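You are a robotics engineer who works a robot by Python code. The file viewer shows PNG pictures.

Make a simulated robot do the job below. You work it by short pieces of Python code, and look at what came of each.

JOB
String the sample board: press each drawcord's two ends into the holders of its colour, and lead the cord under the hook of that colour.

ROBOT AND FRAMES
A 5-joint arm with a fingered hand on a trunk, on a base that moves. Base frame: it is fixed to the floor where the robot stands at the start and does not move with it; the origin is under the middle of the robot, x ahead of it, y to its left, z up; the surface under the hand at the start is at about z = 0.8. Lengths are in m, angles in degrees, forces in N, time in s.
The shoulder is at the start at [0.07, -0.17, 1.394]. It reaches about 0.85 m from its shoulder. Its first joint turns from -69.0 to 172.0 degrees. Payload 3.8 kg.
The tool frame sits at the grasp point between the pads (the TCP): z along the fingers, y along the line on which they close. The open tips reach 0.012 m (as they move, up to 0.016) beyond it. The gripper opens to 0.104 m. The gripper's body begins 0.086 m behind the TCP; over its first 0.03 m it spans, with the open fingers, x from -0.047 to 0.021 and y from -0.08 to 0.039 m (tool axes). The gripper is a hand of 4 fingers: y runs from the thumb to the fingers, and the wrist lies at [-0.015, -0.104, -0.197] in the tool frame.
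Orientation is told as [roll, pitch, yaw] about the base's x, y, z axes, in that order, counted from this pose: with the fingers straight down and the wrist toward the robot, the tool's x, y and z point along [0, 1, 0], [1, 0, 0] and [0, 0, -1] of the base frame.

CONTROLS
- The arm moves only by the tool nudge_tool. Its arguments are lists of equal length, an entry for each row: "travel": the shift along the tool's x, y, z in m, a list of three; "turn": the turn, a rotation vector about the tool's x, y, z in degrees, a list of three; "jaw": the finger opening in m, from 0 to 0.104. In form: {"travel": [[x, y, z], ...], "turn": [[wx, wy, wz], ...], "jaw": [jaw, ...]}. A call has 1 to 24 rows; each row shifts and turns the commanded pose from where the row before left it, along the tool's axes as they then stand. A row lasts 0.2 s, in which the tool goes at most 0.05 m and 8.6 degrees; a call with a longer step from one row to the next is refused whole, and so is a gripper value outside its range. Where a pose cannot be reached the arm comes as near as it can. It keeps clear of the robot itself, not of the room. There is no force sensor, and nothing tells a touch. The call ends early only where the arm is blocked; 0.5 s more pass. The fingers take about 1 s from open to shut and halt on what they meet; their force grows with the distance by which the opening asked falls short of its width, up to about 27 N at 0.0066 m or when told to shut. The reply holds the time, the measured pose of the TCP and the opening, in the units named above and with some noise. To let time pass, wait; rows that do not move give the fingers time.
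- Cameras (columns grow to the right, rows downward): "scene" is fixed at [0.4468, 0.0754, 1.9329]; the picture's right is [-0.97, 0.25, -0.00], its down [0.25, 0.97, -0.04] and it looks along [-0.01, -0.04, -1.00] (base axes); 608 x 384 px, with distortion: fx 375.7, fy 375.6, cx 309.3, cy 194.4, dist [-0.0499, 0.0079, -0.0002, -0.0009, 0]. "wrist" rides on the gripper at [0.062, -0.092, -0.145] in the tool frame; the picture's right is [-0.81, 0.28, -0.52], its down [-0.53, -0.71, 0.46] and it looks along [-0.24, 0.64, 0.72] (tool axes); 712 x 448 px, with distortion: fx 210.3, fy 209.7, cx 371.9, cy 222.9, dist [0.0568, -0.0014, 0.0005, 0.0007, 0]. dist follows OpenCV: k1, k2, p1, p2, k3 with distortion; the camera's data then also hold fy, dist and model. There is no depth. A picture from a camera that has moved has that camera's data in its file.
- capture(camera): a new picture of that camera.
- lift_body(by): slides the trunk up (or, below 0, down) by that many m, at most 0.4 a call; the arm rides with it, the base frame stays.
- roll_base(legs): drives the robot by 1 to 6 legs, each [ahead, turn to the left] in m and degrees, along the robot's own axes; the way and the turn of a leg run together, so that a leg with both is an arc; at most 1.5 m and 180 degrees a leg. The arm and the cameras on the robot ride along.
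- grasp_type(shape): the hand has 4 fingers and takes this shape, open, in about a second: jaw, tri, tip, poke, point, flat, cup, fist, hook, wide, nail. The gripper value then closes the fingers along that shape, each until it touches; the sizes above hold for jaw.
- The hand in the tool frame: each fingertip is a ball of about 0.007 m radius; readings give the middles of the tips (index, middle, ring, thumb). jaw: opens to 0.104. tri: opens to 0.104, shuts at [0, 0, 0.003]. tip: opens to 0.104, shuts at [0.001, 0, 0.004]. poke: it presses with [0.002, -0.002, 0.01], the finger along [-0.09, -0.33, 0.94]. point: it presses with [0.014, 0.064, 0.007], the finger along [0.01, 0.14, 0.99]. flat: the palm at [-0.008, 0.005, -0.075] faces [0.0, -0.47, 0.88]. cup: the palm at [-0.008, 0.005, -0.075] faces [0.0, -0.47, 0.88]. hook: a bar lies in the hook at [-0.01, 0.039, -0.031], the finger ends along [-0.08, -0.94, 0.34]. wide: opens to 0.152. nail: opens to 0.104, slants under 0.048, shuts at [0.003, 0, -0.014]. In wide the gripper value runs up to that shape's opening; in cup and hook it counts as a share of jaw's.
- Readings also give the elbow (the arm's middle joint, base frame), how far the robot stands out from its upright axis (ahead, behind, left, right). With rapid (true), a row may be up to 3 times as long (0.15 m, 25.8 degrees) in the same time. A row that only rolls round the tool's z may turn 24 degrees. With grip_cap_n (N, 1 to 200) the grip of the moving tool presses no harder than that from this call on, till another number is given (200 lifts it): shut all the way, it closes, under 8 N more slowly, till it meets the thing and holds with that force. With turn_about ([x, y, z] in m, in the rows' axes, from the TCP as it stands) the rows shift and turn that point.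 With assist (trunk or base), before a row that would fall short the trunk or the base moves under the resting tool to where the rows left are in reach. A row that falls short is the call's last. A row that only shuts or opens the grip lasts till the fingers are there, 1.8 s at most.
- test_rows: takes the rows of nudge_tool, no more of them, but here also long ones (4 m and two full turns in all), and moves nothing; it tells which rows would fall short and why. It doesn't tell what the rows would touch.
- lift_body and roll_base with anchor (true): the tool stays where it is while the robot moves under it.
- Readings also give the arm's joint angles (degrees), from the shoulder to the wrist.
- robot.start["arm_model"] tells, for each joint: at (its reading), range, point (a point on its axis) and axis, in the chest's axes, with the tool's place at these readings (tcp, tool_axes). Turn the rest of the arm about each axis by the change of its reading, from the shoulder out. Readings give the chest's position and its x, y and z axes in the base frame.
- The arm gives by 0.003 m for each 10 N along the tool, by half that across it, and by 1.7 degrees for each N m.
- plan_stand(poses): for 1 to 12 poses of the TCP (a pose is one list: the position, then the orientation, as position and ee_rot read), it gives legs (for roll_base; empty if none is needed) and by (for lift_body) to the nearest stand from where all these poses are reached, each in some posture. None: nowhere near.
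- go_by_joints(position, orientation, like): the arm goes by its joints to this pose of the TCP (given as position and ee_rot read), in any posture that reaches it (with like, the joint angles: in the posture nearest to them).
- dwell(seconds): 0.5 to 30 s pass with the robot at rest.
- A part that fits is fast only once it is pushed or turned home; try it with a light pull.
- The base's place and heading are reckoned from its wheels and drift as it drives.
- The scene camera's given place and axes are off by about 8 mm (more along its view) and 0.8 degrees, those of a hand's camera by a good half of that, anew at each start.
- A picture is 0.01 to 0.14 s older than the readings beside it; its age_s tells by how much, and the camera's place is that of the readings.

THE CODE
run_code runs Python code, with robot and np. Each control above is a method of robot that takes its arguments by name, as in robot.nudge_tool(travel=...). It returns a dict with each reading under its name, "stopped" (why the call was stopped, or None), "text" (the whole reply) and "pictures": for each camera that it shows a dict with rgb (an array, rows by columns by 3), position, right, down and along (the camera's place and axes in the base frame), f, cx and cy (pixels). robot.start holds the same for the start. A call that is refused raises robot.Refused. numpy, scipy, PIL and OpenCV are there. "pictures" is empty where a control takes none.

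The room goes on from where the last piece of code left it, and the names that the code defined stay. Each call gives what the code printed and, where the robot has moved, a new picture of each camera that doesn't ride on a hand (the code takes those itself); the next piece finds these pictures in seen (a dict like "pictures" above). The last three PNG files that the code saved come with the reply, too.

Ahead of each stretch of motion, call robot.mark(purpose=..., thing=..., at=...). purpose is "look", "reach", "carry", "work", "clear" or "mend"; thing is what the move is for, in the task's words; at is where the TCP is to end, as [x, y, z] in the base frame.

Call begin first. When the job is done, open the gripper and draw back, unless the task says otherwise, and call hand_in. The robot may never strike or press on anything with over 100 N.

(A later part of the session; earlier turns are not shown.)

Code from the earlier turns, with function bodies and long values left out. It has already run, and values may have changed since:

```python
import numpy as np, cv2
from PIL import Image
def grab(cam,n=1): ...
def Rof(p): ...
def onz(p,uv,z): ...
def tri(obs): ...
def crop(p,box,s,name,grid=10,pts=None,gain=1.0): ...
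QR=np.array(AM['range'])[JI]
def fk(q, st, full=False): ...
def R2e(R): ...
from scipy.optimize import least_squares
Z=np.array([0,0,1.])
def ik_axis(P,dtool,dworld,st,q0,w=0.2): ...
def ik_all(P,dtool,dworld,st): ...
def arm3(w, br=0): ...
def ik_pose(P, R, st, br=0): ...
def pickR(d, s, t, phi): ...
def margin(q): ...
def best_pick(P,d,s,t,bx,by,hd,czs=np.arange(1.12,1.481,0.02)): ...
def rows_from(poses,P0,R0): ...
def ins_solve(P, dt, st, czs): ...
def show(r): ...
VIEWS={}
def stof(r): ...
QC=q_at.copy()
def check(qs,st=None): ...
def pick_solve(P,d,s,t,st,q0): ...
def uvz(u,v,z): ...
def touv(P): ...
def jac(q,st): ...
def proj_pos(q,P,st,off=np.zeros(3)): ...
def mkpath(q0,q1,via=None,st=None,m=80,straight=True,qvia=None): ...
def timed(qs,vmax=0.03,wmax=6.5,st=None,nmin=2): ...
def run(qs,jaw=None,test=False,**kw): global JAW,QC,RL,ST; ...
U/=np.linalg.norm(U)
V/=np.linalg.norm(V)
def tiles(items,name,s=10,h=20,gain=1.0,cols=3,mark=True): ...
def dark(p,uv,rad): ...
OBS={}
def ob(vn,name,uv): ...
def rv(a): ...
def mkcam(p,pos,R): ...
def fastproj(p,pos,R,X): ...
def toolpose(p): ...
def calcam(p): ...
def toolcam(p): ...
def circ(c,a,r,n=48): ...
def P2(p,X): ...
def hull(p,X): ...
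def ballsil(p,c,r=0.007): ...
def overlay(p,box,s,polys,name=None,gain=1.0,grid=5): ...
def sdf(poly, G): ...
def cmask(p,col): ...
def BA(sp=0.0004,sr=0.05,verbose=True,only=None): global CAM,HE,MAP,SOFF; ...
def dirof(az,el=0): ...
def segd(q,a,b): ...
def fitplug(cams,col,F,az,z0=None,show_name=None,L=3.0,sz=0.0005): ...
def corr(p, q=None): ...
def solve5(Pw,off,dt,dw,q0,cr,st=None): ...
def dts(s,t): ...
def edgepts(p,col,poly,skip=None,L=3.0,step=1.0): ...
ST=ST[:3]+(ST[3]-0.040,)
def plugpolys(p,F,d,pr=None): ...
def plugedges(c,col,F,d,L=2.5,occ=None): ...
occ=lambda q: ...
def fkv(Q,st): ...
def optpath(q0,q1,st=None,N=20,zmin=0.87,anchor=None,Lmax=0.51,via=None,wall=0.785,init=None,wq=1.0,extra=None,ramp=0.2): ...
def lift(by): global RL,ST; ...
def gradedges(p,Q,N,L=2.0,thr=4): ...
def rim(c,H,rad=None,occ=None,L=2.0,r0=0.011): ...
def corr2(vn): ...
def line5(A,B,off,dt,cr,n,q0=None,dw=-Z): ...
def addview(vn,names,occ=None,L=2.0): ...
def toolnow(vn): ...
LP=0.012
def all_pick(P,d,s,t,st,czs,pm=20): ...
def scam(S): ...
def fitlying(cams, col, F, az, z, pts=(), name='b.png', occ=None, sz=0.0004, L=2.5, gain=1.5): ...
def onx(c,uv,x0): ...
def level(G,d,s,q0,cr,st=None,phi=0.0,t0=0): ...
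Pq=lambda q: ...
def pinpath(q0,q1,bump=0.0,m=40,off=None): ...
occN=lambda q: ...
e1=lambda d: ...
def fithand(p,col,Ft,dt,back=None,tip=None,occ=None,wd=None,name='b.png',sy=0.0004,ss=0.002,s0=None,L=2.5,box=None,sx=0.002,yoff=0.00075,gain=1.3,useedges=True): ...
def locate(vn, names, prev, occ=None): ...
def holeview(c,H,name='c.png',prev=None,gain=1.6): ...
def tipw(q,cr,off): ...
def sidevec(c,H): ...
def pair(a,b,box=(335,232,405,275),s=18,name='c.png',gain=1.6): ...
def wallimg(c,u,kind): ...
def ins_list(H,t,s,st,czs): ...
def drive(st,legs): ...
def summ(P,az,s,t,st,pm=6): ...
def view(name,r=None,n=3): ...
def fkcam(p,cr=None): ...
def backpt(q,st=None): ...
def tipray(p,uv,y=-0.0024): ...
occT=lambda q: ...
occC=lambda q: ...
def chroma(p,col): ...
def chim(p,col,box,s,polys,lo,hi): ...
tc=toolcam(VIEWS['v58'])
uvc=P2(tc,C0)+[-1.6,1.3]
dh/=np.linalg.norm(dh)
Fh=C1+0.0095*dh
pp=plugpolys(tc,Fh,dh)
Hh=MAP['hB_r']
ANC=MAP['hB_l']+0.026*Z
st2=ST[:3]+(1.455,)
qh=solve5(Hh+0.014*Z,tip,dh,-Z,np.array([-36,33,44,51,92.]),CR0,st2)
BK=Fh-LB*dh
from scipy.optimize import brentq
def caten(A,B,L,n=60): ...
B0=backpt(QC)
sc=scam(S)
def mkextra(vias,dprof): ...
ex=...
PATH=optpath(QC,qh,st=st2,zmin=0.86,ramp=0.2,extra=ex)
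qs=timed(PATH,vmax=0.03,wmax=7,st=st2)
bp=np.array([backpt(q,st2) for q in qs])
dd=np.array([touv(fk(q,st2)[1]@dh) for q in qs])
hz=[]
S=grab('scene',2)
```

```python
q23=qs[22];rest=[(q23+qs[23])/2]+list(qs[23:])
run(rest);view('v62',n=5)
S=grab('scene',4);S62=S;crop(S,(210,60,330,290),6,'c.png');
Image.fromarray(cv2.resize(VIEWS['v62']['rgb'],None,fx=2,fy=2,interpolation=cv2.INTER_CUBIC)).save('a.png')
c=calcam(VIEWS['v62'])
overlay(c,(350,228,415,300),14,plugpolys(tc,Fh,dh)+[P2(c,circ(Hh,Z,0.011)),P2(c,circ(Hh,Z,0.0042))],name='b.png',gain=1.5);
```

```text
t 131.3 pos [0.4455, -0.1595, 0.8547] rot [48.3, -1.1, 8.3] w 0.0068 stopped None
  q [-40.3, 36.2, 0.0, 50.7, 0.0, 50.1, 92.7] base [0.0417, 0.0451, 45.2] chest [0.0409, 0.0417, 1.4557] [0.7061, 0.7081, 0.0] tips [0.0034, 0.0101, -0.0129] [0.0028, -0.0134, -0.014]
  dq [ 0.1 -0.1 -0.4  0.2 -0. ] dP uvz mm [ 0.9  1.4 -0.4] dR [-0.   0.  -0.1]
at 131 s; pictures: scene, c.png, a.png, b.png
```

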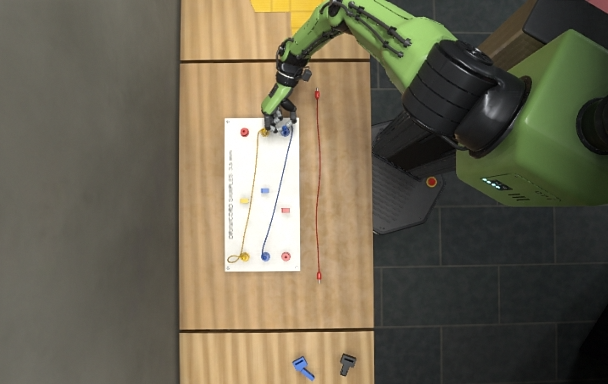

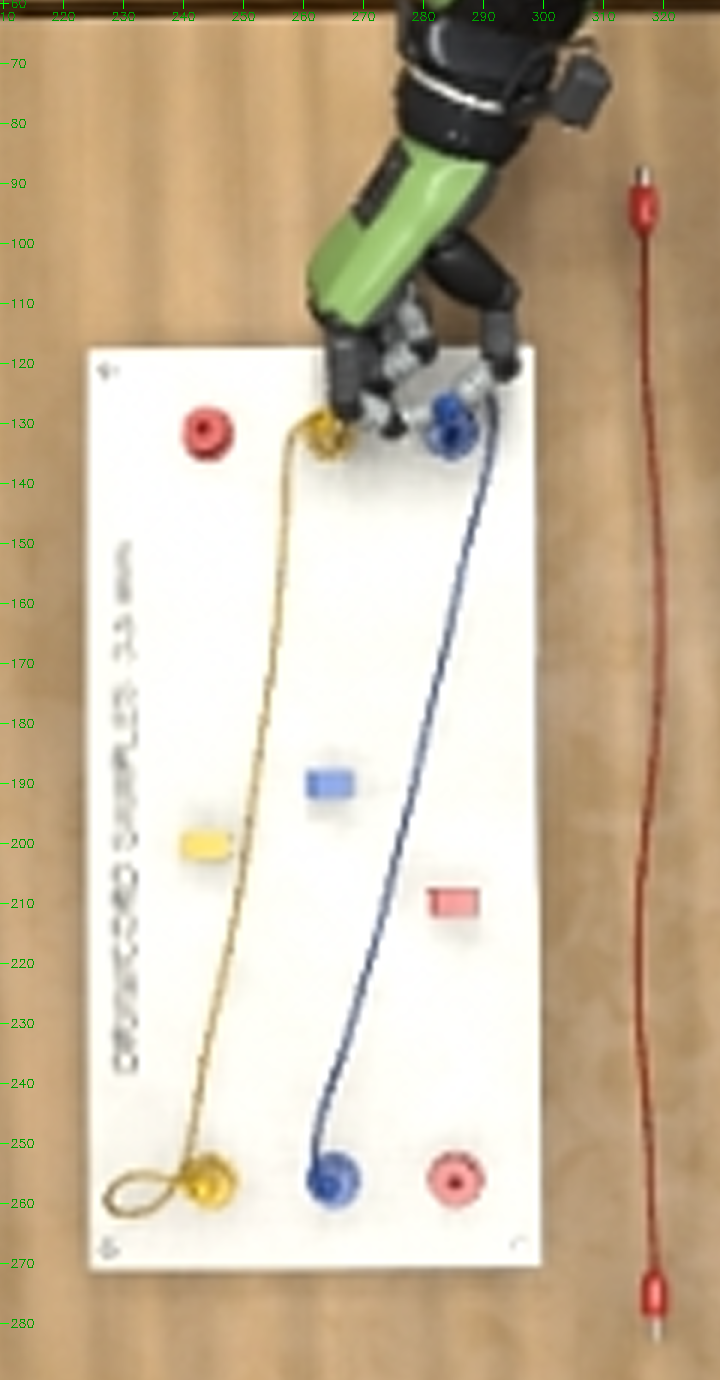

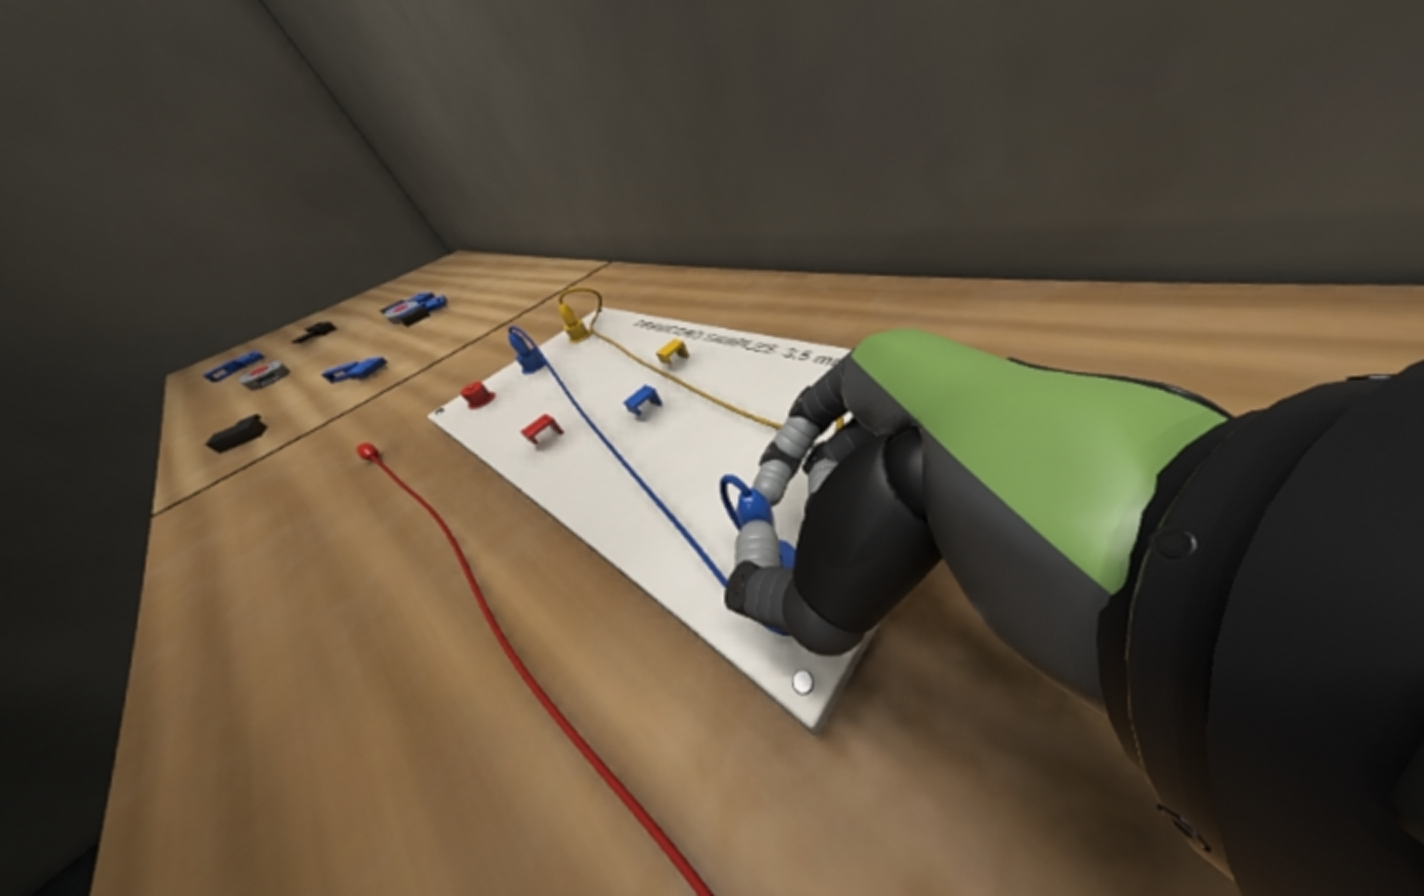

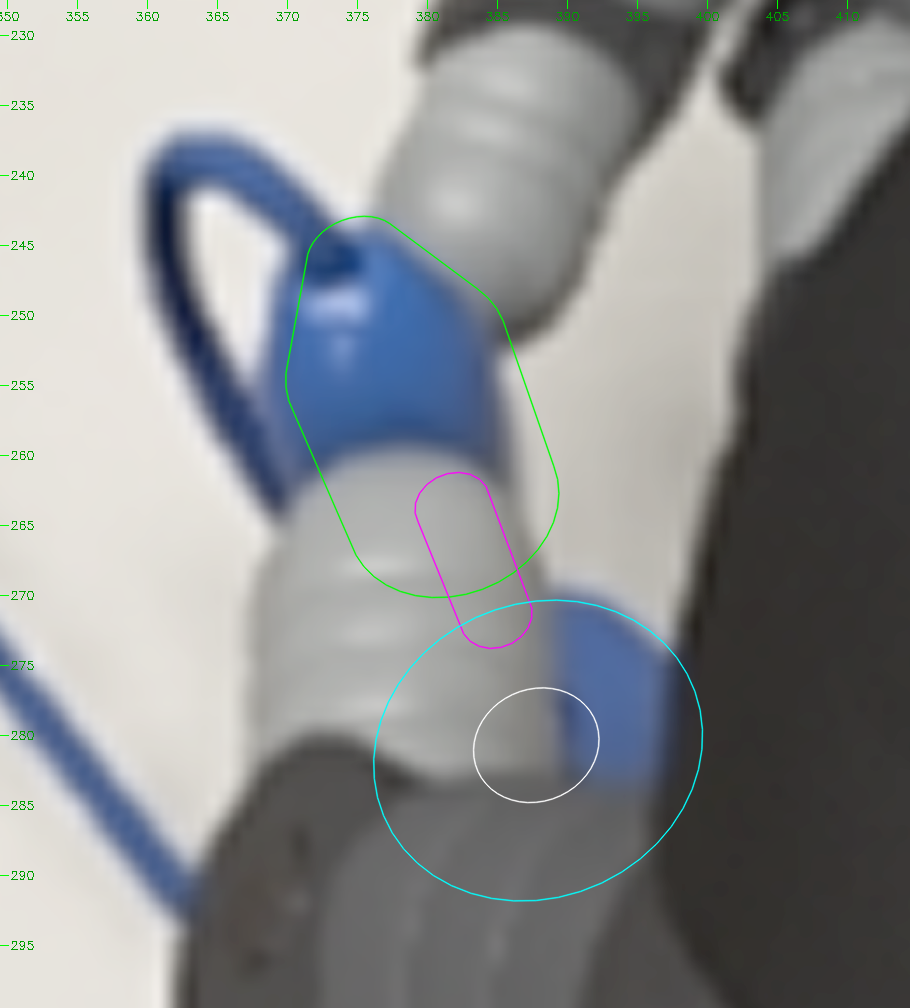

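```python
box=(358,234,398,274)
Image.fromarray(np.hstack([overlay(VIEWS[k],box,13,pp,gain=1.3) for k in ('v60','v61','v62')])).save('a.png')
Image.fromarray(np.hstack([crop(VIEWS[k],box,20,None,grid=5,gain=1.3) for k in ('v61','v62')])).save('b.png')
sc=scam(S62);c=calcam(VIEWS['v62'])
X=tri([(sc,(266.8,127.5)),(c,(406,201))]);print(touv(X[0]),X[1:])
P,R=toolpose(VIEWS['v62']);print(R.T@(X[0]-P))
```

```text
[ 0.5194 -0.0453  0.8866] ([array([-0.3, -0.3]), array([-1.1,  0.6])],)
[ 0.0071  0.0442 -0.0362]
at 131 s; pictures: a.png, b.png
```

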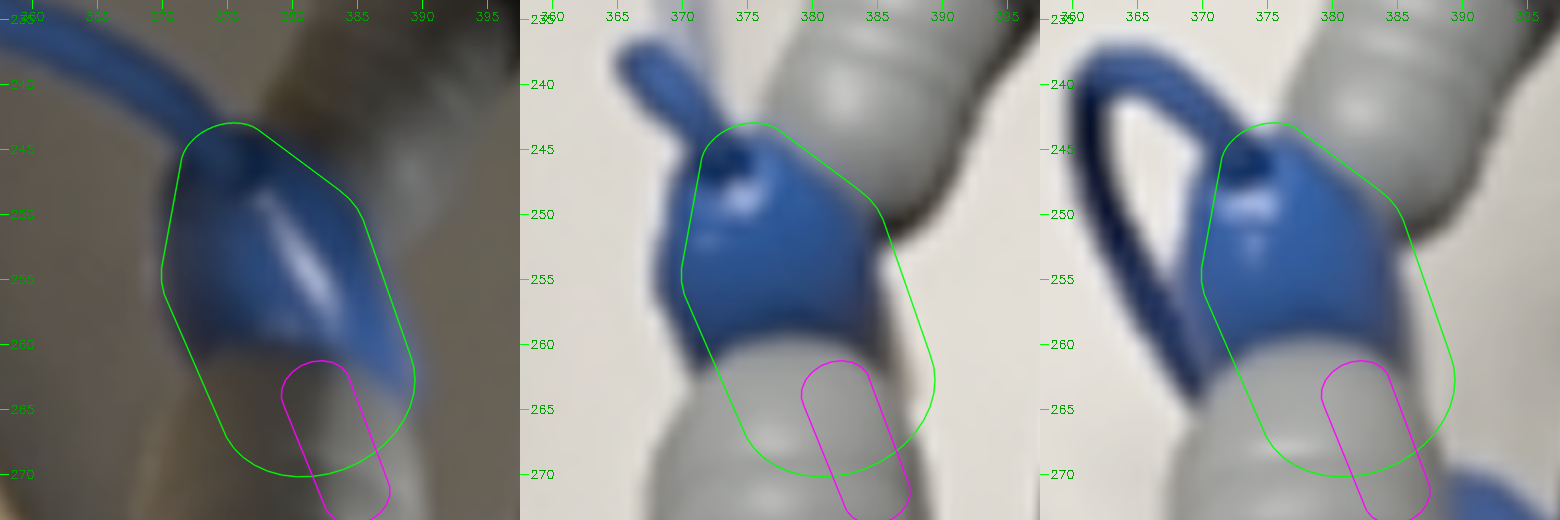

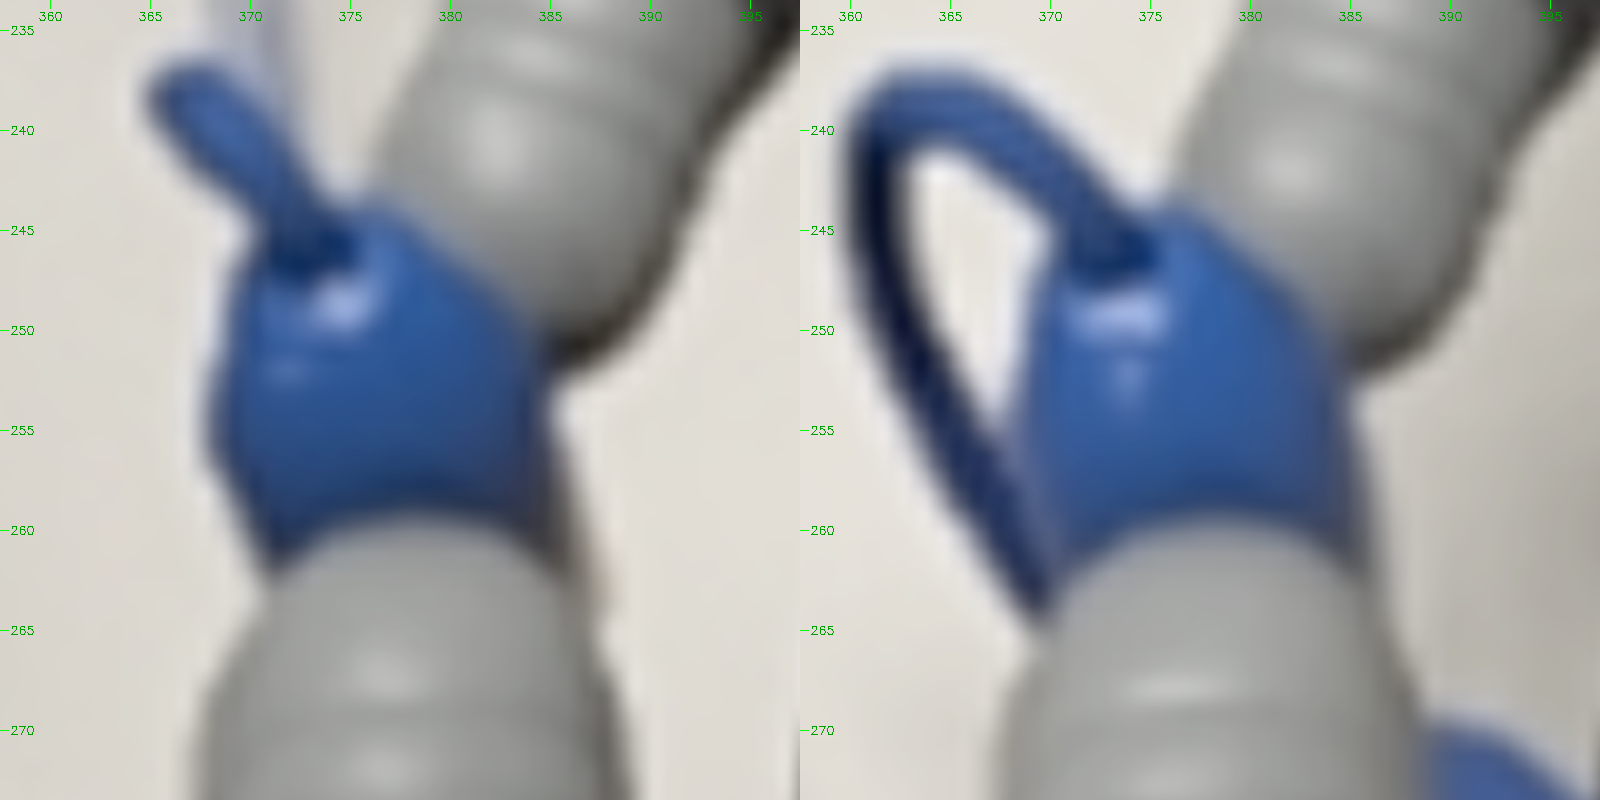

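```python
C2=tipray(VIEWS['v62'],uvc+[-1.65,-0.1],-0.0015);Fh=C2+0.0095*dh;tip=Fh+LP*dh;print(tip*1000)
c=calcam(VIEWS['v62'])
tiles([(c,P2(c,MAP[n])) for n in ['c_nr','c_nl','c_fl','hR_l','hB_r']],'a.png',s=20,h=12,gain=1.2)
print({n:P2(c,MAP[n]).round(1) for n in ['c_nr','c_nl','c_fl','hR_l','hB_r']})
print([(k,v) for k,v in OBS.items() if k[1] in('c_nr',)])
c=calcam(VIEWS['v61']);print({n:P2(c,MAP[n]).round(1) for n in ['c_nr','c_nl','c_fl','hR_l','hB_r']})
tiles([(c,P2(c,MAP[n])) for n in ['c_nr','c_nl','hR_l']],'b.png',s=20,h=12,gain=1.2)
```

```text
[-11.424   -1.9299   3.8199]
{'c_nr': array([407. , 364.7]), 'c_nl': array([213.5, 208.7]), 'c_fl': array([300.8, 154.2]), 'hR_l': array([235.8, 195. ]), 'hB_r': array([387.8, 280.7])}
[(('v0', 'c_nr'), array([229.2, 265.6])), (('s', 'c_nr'), array([298.7, 117.1]))]
{'c_nr': array([366.9, 334.8]), 'c_nl': array([326.2, 199. ]), 'c_fl': array([392.1, 179.8]), 'hR_l': array([340.1, 196.2]), 'hB_r': array([382.8, 291.5])}
at 131 s; pictures: a.png, b.png
```

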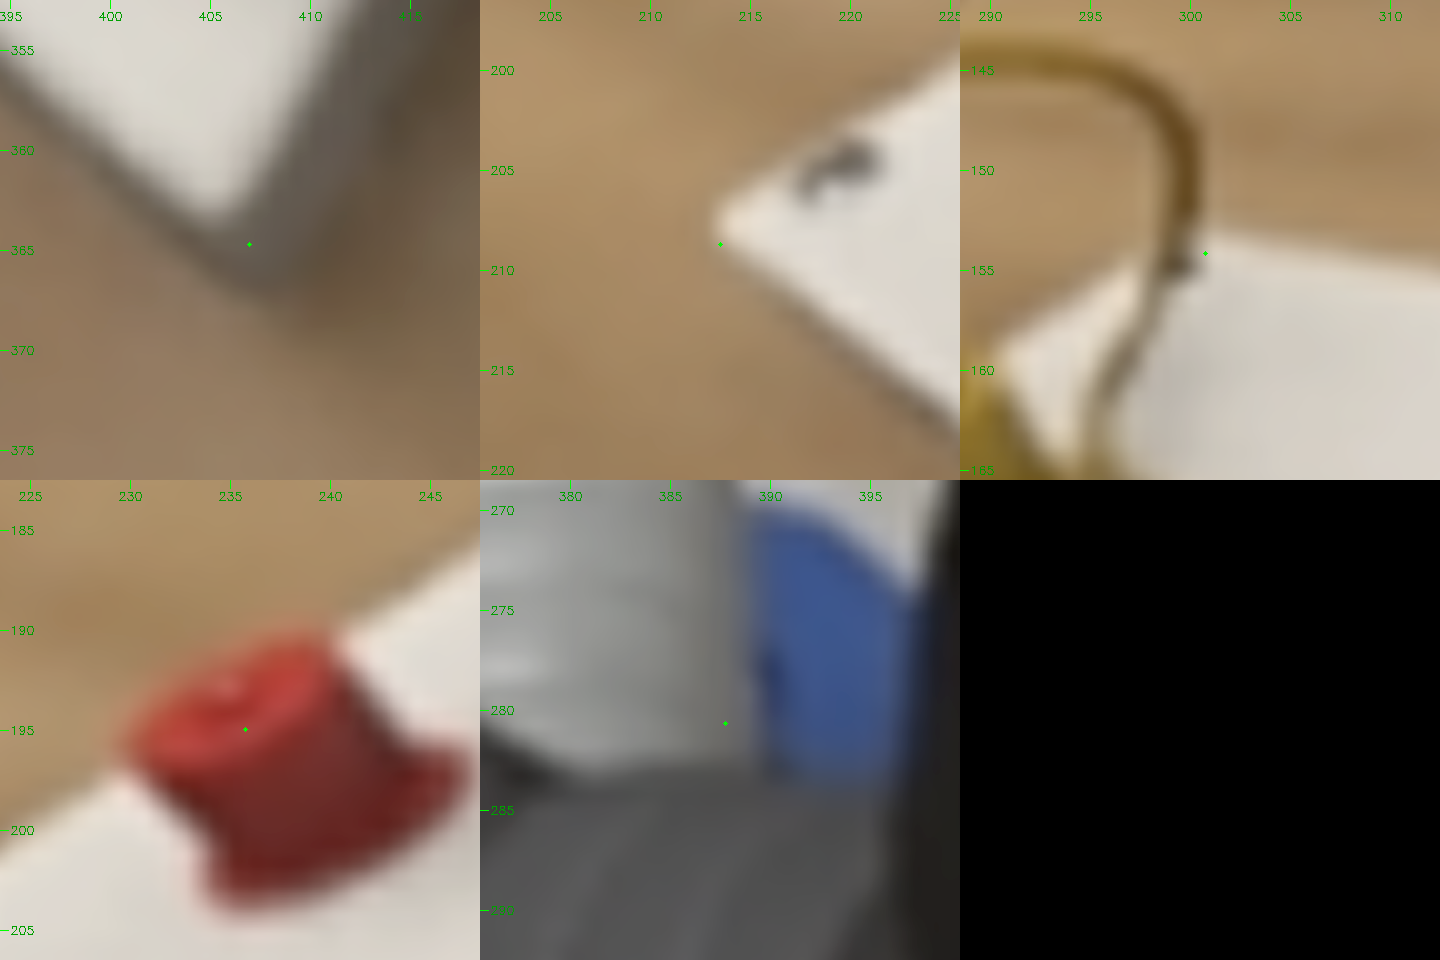

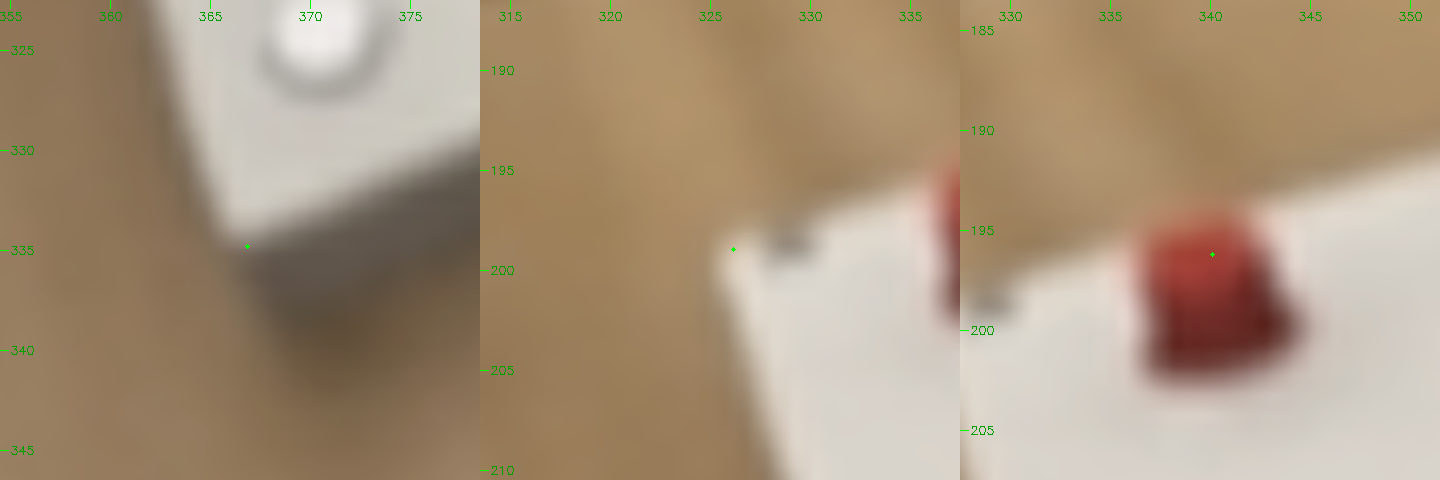

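```python
def pose_fit(vn,pts,arcs=(),sr=0.35,sp=0.001,c0=None):
    p=VIEWS[vn];c0=c0 or calcam(p);R0=Rof(c0)
    def cam(x):return mkcam(p,c0['position']+x[3:],R0@rv(x[:3]))
    def f(x):
        c=cam(x);o=[(P2(c,X)-uv)/s for X,uv,s in pts]+[sdf(P2(c,circ(H,Z,r_,72)),np.array(E))/s for H,r_,E,s in arcs]
        return np.r_[np.concatenate(o),x[:3]/np.radians(sr),x[3:]/sp]
    s=least_squares(f,np.zeros(6),x_scale=0.001);print('rot',np.degrees(s.x[:3]).round(2),'shift',(1000*touv(s.x[3:])).round(2),'res',s.fun[:-6].round(1))
    CAM[vn]=cam(s.x);return CAM[vn]
c=calcam(VIEWS['v62'])
Q=P2(c,circ(Hh,Z,0.011,144))+[-1,-1];T=np.roll(Q,-1,0)-np.roll(Q,1,0);N=np.stack([T[:,1],-T[:,0]],1);N/=np.linalg.norm(N,axis=1)[:,None]
m=(Q[:,0]>390)&(Q[:,0]<396)&(Q[:,1]<277);E,_=gradedges(c,Q[m],N[m],1.8);print(E.round(2))
c=pose_fit('v62',[(MAP['c_nr'],(405.3,364.4),0.8),(MAP['c_nl'],(212.6,207.5),0.6),(MAP['hR_l'],(234.9,193.6),0.3)],[(Hh,0.011,E,0.5),(Hh,0.0042,[(391.0,278.5)],0.5)])
P,R=toolnow('v62');print('tip-hole',1000*touv(P+R@tip-Hh),'dir',touv(R@dh),P2(c,Hh))
overlay(c,(358,234,408,294),16,plugpolys(tc,Fh,dh)+[P2(c,circ(Hh,Z,0.011)),P2(c,circ(Hh,Z,0.0042))],name='b.png',gain=1.5);
Image.fromarray(np.hstack([crop(VIEWS[k],(410,155,480,205),8,None,grid=5,gain=1.6) for k in ('v59','v60','v62')])).save('a.png')
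```

```text
[[395.68 272.73]
 [395.36 272.43]
 [395.   272.17]
 [394.71 271.83]
 [394.36 271.55]
 [393.95 271.35]
 [393.61 271.06]
 [393.29 270.67]
 [392.87 270.48]
 [392.42 270.36]
 [392.03 270.06]
 [391.59 269.89]
 [391.14 269.73]
 [390.67 269.61]
 [390.19 269.54]]
rot [-0.16  0.08 -0.19] shift [ 0.37 -0.38 -0.65] res [-0.  -0.8 -0.1 -0.2 -0.1  0.2  0.3  0.3  0.4  0.2  0.2  0.3  0.2 -0.2 -0.2 -0.1 -0.3 -0.4 -0.4 -0.4 -0.4 -0.1]
tip-hole [ 0.1167 -0.0523 13.7111] dir [ 0.0001 -0.0026 -1.    ] [386.5813 279.7976]
at 131 s; pictures: b.png, a.png
```

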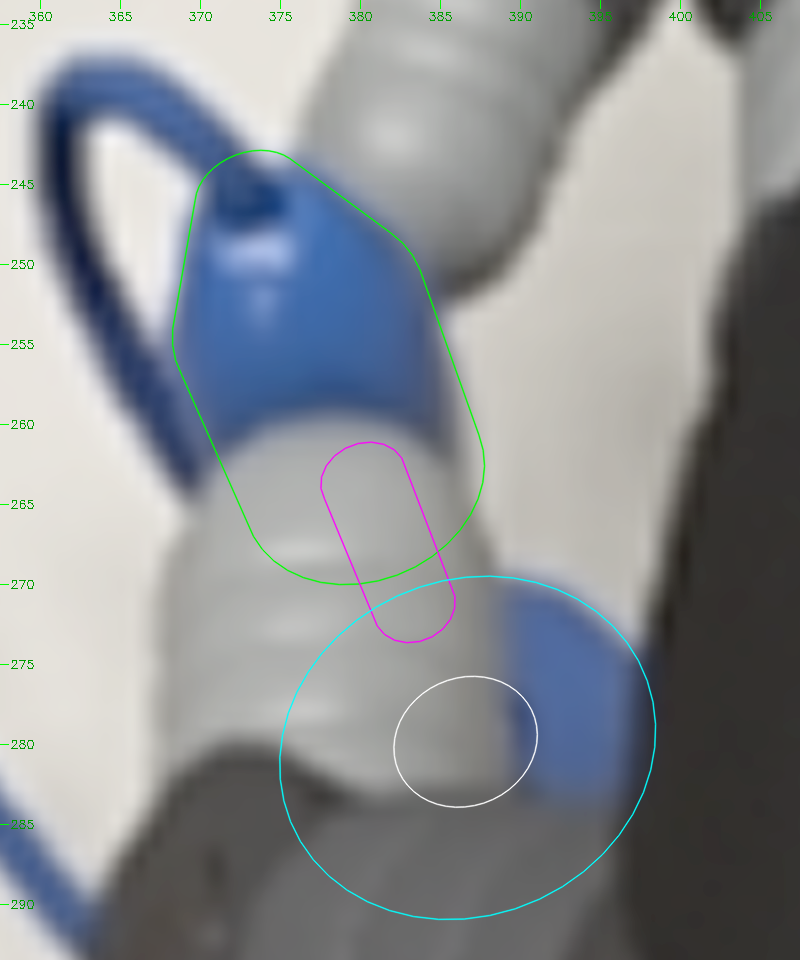

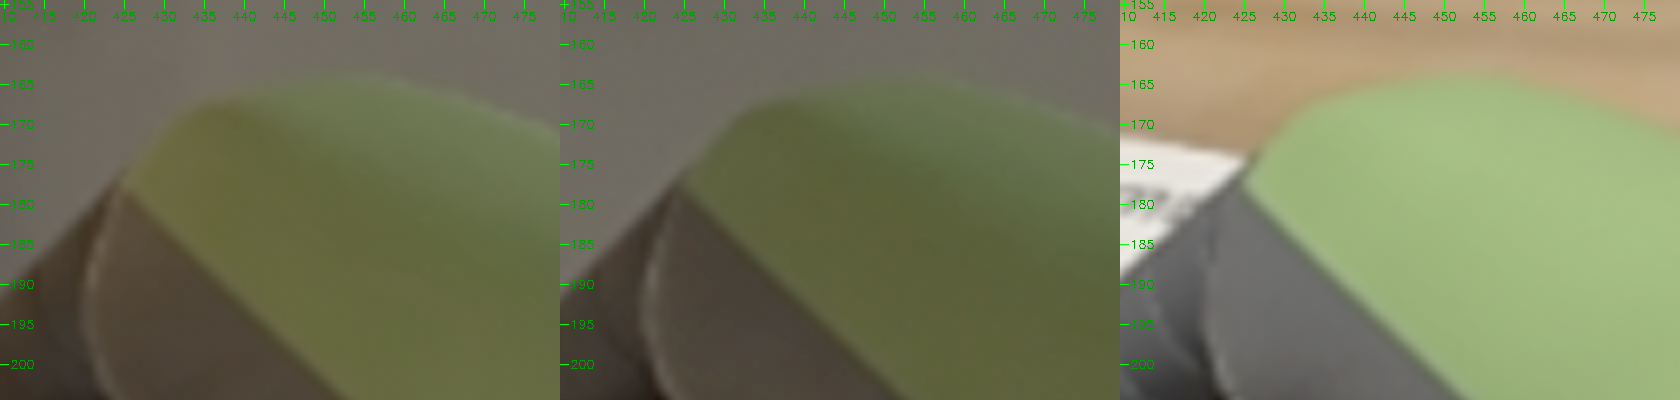

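```python
cr=corr2('v62');A=tipw(QC,cr,tip);print(1000*touv(A-Hh))
B=Hh-0.0008*Z
qs=line5(A,Hh+0.004*Z,tip,dh,cr,2);qs+=line5(Hh+0.004*Z,B,tip,dh,cr,2,q0=qs[-1])
robot.mark(purpose='work',thing='press blue right end into its holder',at=(fk(qs[-1],ST)[0]-0.011*Z).tolist())
run(qs);view('v63',n=5)
def calprev(vn,prev):
    p=VIEWS[vn];a=calcam(VIEWS[prev]);b=CAM[prev];dR=Rof(b)@Rof(a).T;c0=calcam(p)
    return mkcam(p,c0['position']+b['position']-a['position'],dR@Rof(c0))
c=calprev('v63','v62');box=(358,234,408,294)
Image.fromarray(np.hstack([overlay(c,box,15,plugpolys(tc,Fh,dh)+[P2(c,circ(Hh,Z,0.011)),P2(c,circ(Hh,Z,0.0042))],gain=1.5),crop(c,box,15,None,grid=5,gain=1.5)])).save('b.png')
tiles([(c,P2(c,MAP[n])) for n in ['c_nr','c_nl','hR_l']],'a.png',s=20,h=12,gain=1.2)
```

```text
[ 0.1167 -0.0523 13.7111]
t 132.6 pos [0.4456, -0.1582, 0.8402] rot [48.5, -1.2, 5.6] w 0.0068 stopped None
  q [-37.2, 33.8, 0.0, 46.1, 0.0, 51.2, 92.0] base [0.0417, 0.0451, 45.2] chest [0.0409, 0.0417, 1.4557] [0.7061, 0.7081, 0.0] tips [0.0034, 0.0101, -0.0129] [0.0028, -0.0134, -0.014]
  dq [ 0.1 -0.2 -0.3  0.2 -0.3] dP uvz mm [ 0.6  2.7 -0.5] dR [ 0.  -0.   0.1]
at 133 s; pictures: scene, b.png, a.png
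```

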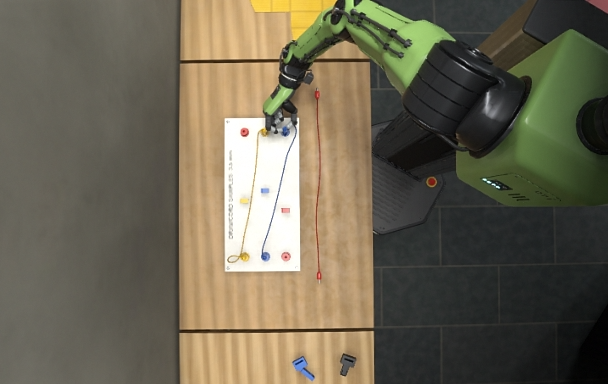

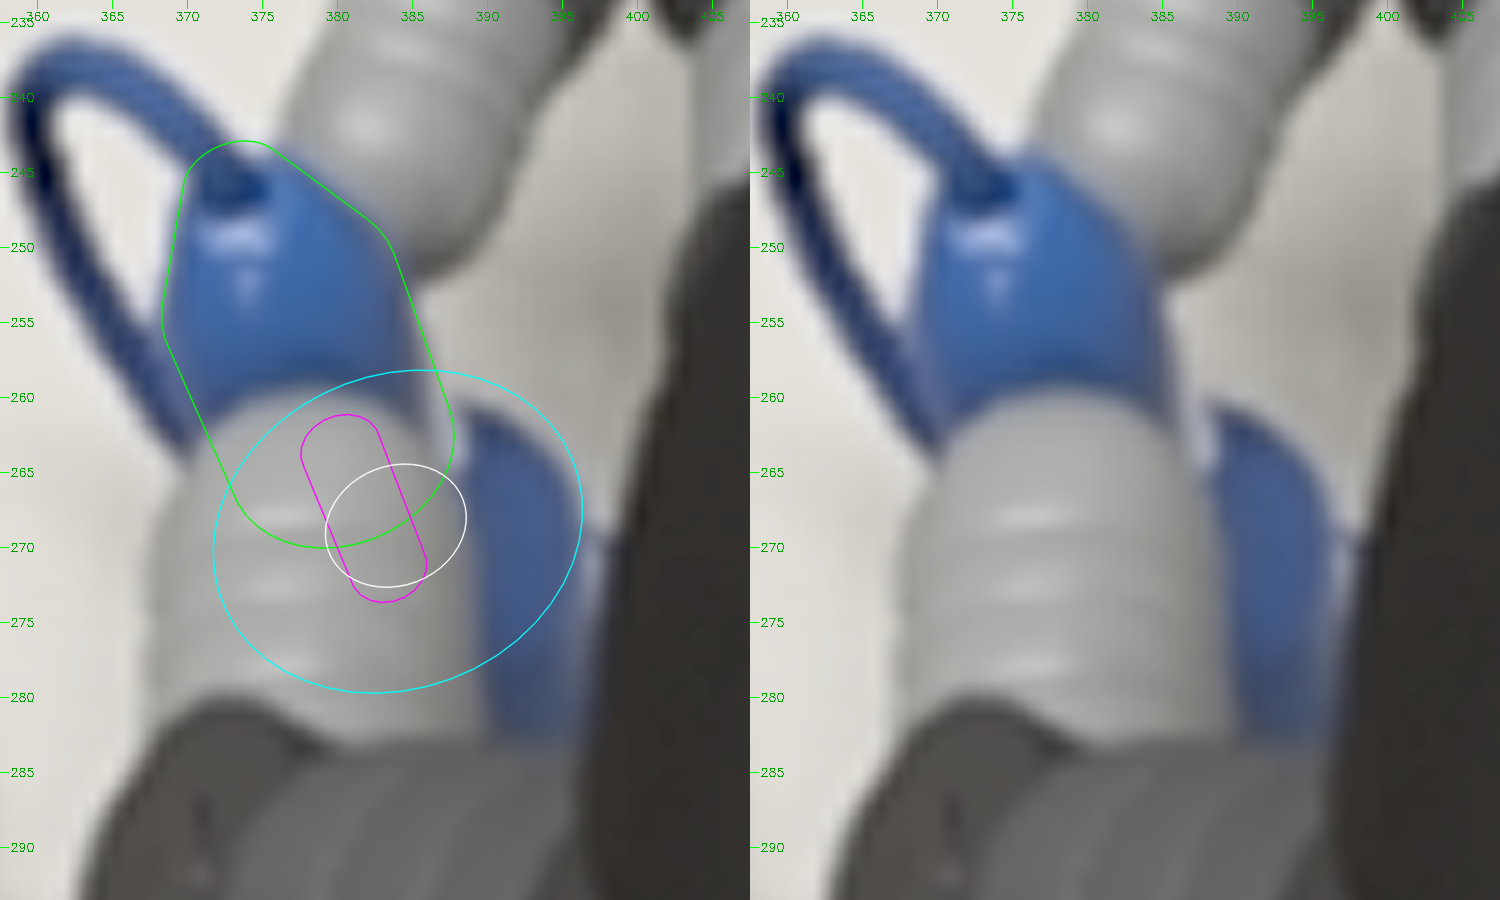

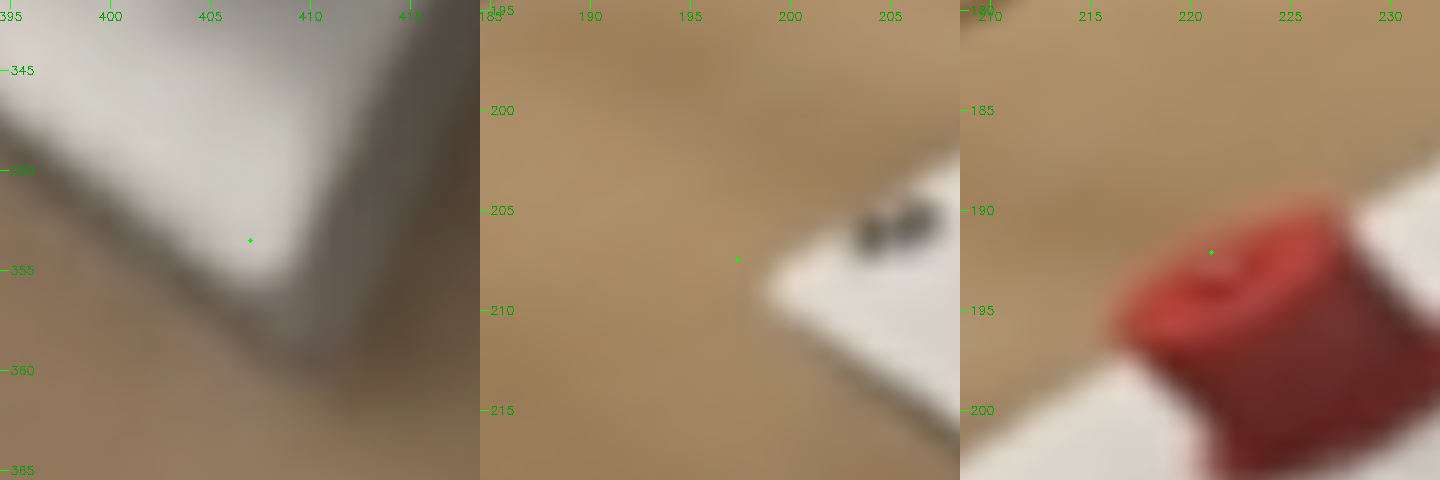

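```python
def arcE(c,H,sh,sel,L=1.8,r_=0.011):
    Q=P2(c,circ(H,Z,r_,144))+sh;T=np.roll(Q,-1,0)-np.roll(Q,1,0);N=np.stack([T[:,1],-T[:,0]],1);N/=np.linalg.norm(N,axis=1)[:,None]
    m=sel(Q);return gradedges(c,Q[m],N[m],L)[0]
E=arcE(c,Hh,[0,1.2],lambda Q:(Q[:,0]>389.5)&(Q[:,1]<269));print(E.round(2))
c=pose_fit('v63',[(MAP['c_nr'],(408.0,356.8),0.8),(MAP['c_nl'],(198.5,209.0),0.6),(MAP['hR_l'],(221.9,193.3),0.3)],[(Hh,0.011,E,0.4)])
P,R=toolnow('v63');print('tip-hole',1000*touv(P+R@tip-Hh),P2(c,Hh),P2(tc,tip))
overlay(c,box,15,plugpolys(tc,Fh,dh)+[P2(c,circ(Hh,Z,0.011)),P2(c,circ(Hh,Z,0.0042))],gain=1.5,name='b.png');
```

```text
[[396.25 268.86]
 [396.26 268.39]
 [396.25 267.93]
 [396.19 267.47]
 [396.08 267.02]
 [395.91 266.6 ]
 [395.7  266.19]
 [395.54 265.78]
 [395.46 265.34]
 [395.3  264.92]
 [394.9  264.63]
 [394.6  264.31]
 [394.44 263.9 ]
 [394.16 263.56]
 [393.72 263.37]
 [393.49 263.  ]
 [393.2  262.67]
 [392.78 262.5 ]
 [392.45 262.22]
 [392.22 261.8 ]
 [391.83 261.59]
 [391.4  261.42]
 [391.03 261.16]
 [390.65 260.91]
 [390.27 260.64]
 [389.82 260.51]
 [389.35 260.44]]
rot [ 0.09 -0.06 -0.24] shift [ 1.13 -0.48 -0.15] res [-1.2 -0.8 -0.5 -0.5 -0.1  0.5  0.3  0.2  0.  -0.  -0.   0.1  0.2  0.2 -0.1 -0.3  0.2  0.3  0.   0.   0.5  0.2  0.1  0.4  0.4 -0.2 -0.1  0.  -0.1 -0.3 -0.6
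 -0.5 -0.3]
tip-hole [-0.5005  0.5839 -1.2423] [383.9283 270.4054] [383.3924 271.3851]
at 133 s; pictures: b.png
```

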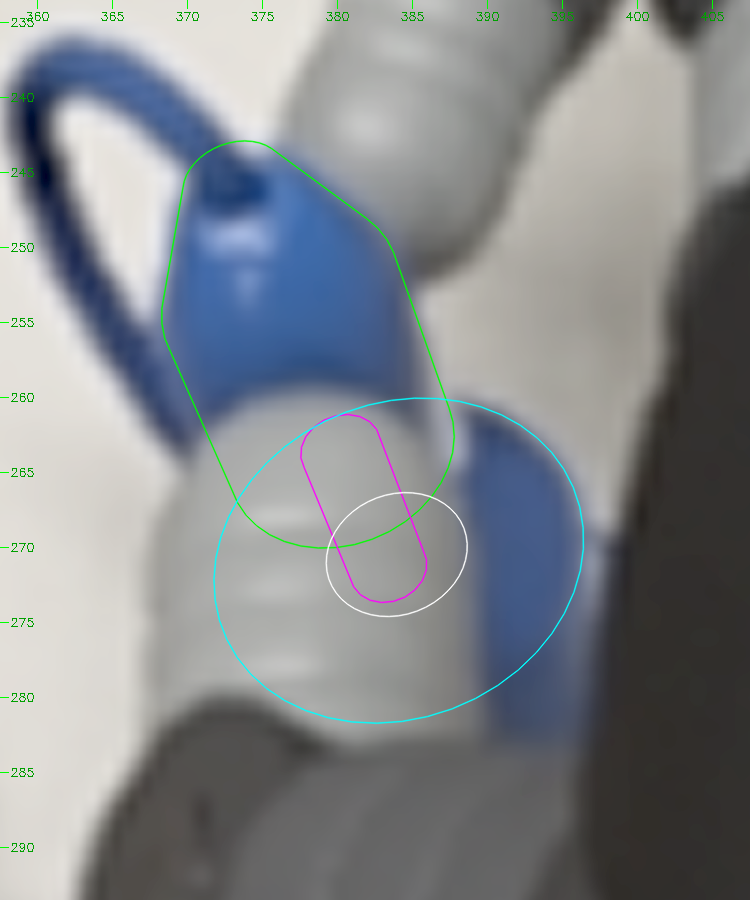

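```python
A=tipw(QC,cr,tip)
run(line5(A,A-0.0035*Z+0.0003*U-0.0002*V,tip,dh,cr,3));view('v64',n=5)
def trio(*ks,box=(358,234,408,294),s=10,gain=1.5,name='b.png'): Image.fromarray(np.hstack([overlay(VIEWS[k],box,s,plugpolys(tc,Fh,dh)[:1],gain=gain) for k in ks])).save(name)
trio('v63','v64',s=15)
```

```text
t 133.5 pos [0.446, -0.1595, 0.8385] rot [48.4, -1.3, 4.9] w 0.0068 stopped None
  q [-36.4, 33.5, 0.0, 44.9, 0.0, 51.5, 92.0] base [0.0417, 0.0451, 45.2] chest [0.0407, 0.0418, 1.4557] [0.7061, 0.7081, 0.0001] tips [0.0052, 0.0102, -0.0129] [0.0028, -0.0134, -0.014]
  dq [ 0.1  0.  -0.2  0.2 -0.2] dP uvz mm [0.9 1.7 1.3] dR [-0.1 -0.1  0. ]
at 133 s; pictures: scene, b.png
```

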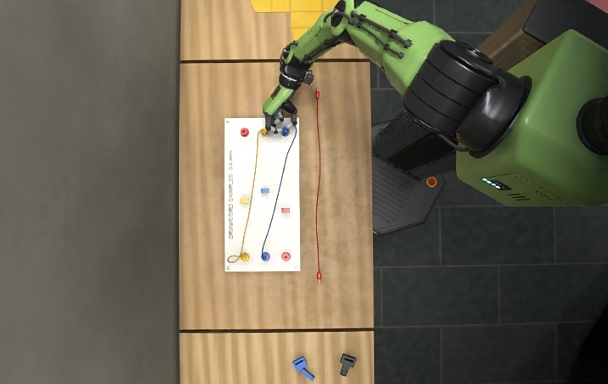

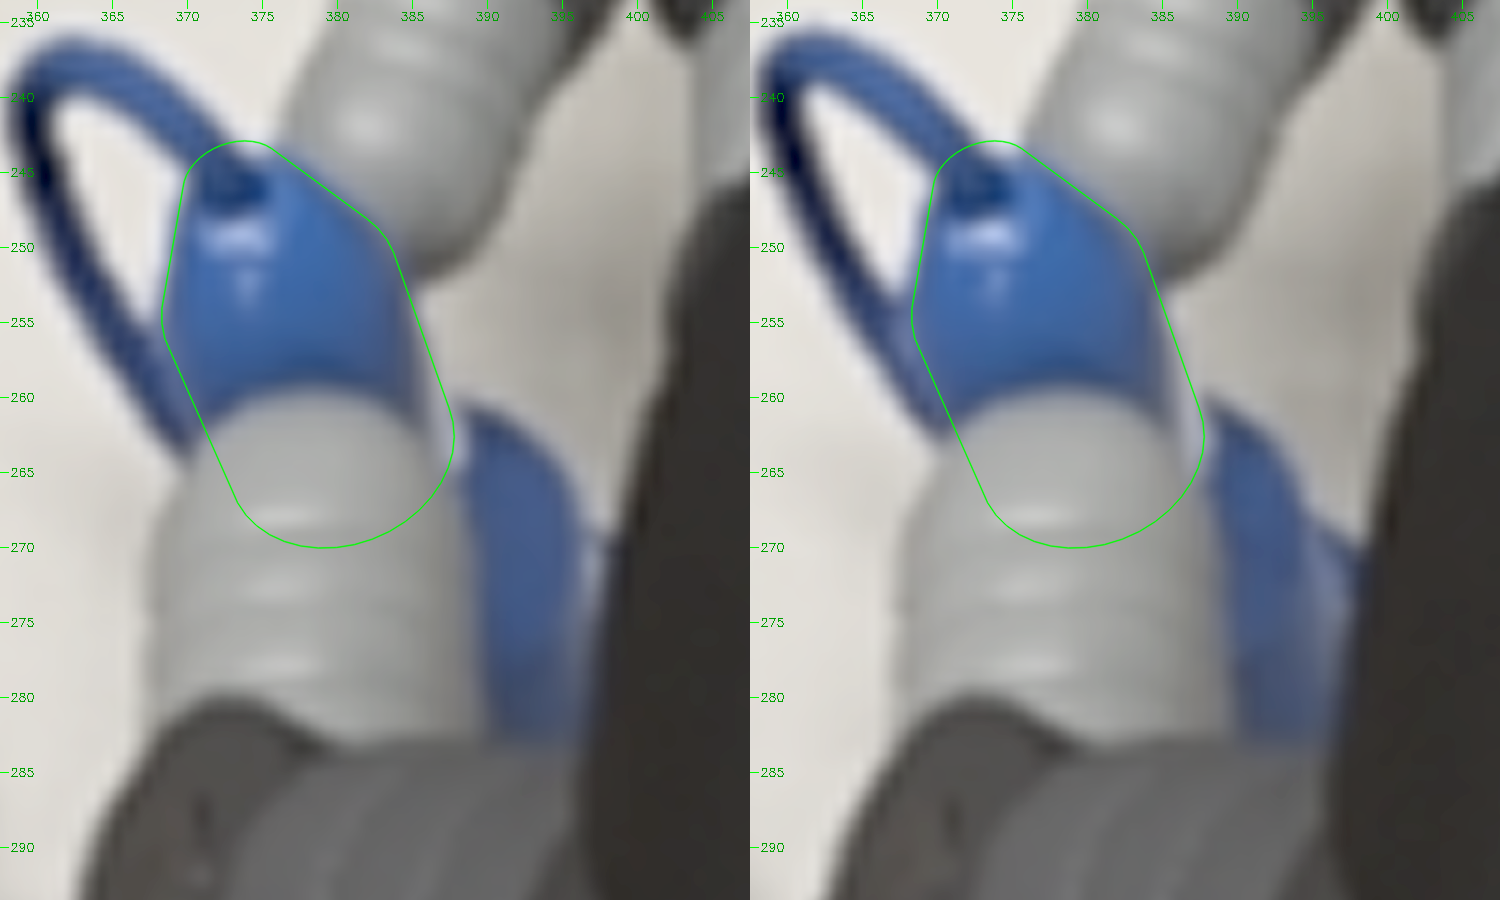

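```python
def lk(a,b,uv,h=7):
    A=VIEWS[a]['f32'].mean(-1).astype(np.float32);B=VIEWS[b]['f32'].mean(-1).astype(np.float32)
    p1,st_,er=cv2.calcOpticalFlowPyrLK(np.clip(A,0,255).astype(np.uint8),np.clip(B,0,255).astype(np.uint8),np.array([uv],np.float32),None,winSize=(2*h+1,2*h+1),maxLevel=2,criteria=(3,50,0.001))
    return p1[0].astype(float)
LM={'v63':{'c_nr':(408.0,356.8),'c_nl':(198.5,209.0),'hR_l':(221.9,193.3)}}
def track(vn,prev,sel=None):
    LM[vn]={n:lk(prev,vn,uv) for n,uv in LM[prev].items()}
    pts=[(MAP[n],LM[vn][n],{'c_nr':0.5,'c_nl':0.6}.get(n,0.3)) for n in LM[vn]]
    # keep the previous view's residuals
    pts=[(X,uv-(np.array(LM[prev][n])-P2(CAM[prev],X)),0.2) for (X,uv,s),n in zip(pts,LM[vn])]
    c=pose_fit(vn,pts,c0=None);c=pose_fit(vn,pts,[(Hh,0.011,arcE(c,Hh,[0,0],sel),0.5)]) if sel else c
    P,R=toolnow(vn);print('tip-hole',(1000*touv(P+R@tip-Hh)).round(2));return c
c=track('v64','v63',lambda Q:(Q[:,0]>389.5)&(Q[:,1]<266))
overlay(c,box,15,plugpolys(tc,Fh,dh)+[P2(c,circ(Hh,Z,0.011)),P2(c,circ(Hh,Z,0.0042))],gain=1.5,name='b.png');
```

```text
rot [ 0.07  0.05 -0.21] shift [0.3  0.33 0.04] res [-0.  -0.1  0.1  0.4 -0.1 -0.3]
rot [ 0.06  0.04 -0.2 ] shift [0.35 0.31 0.06] res [-0.2 -0.1  0.1  0.4 -0.1 -0.3 -0.1  0.1  0.2  0.2  0.1  0.1  0.3 -0.1 -0.2  0.2  0.1 -0.2  0.1  0.2 -0.2 -0.4]
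tip-hole [ 0.9   0.27 -3.68]
at 133 s; pictures: b.png
```

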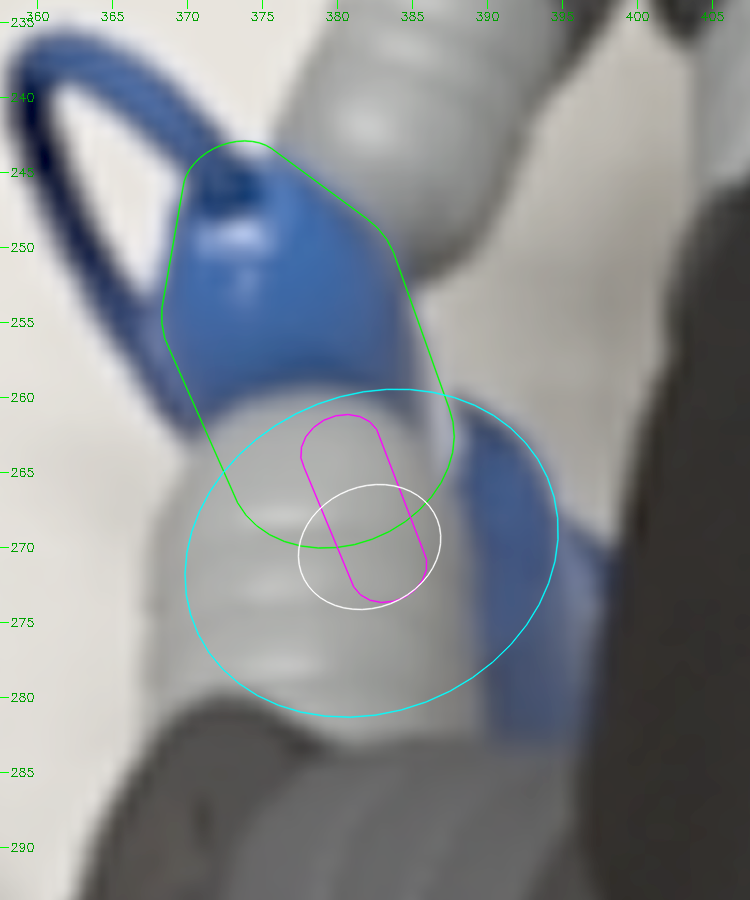

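```python
A=tipw(QC,cr,tip)
run(line5(A,A-0.0035*Z,tip,dh,cr,3));view('v65',n=5)
c=track('v65','v64',lambda Q:(Q[:,0]>389.5)&(Q[:,1]<264))
trio('v64','v65',s=15)
```

```text
t 134.2 pos [0.4471, -0.1586, 0.8343] rot [48.4, -1.5, 4.4] w 0.0069 stopped None
  q [-35.6, 33.0, 0.0, 43.6, 0.0, 51.9, 91.8] base [0.0417, 0.0451, 45.2] chest [0.0406, 0.0419, 1.4557] [0.7061, 0.7081, 0.0001] tips [0.0052, 0.0102, -0.0129] [0.0028, -0.0134, -0.014]
  dq [ 0.1  0.  -0.2  0.3 -0.3] dP uvz mm [1.7 2.9 0.6] dR [-0.1 -0.3  0.2]
rot [ 0.15 -0.03 -0.27] shift [ 0.69 -1.32  0.21] res [ 0.2 -0.  -0.2  0.1  0.1 -0.2]
rot [ 0.15 -0.05 -0.25] shift [ 0.76 -1.34 -0.08] res [ 0.3 -0.1 -0.1  0.1  0.  -0.2  0.3  0.1  0.   0.3  0.3 -0.  -0.2 -0.3 -0.2 -0.2 -0.2 -0.3 -0.1  0.1]
tip-hole [ 1.    0.38 -6.75]
at 134 s; pictures: scene, b.png
```

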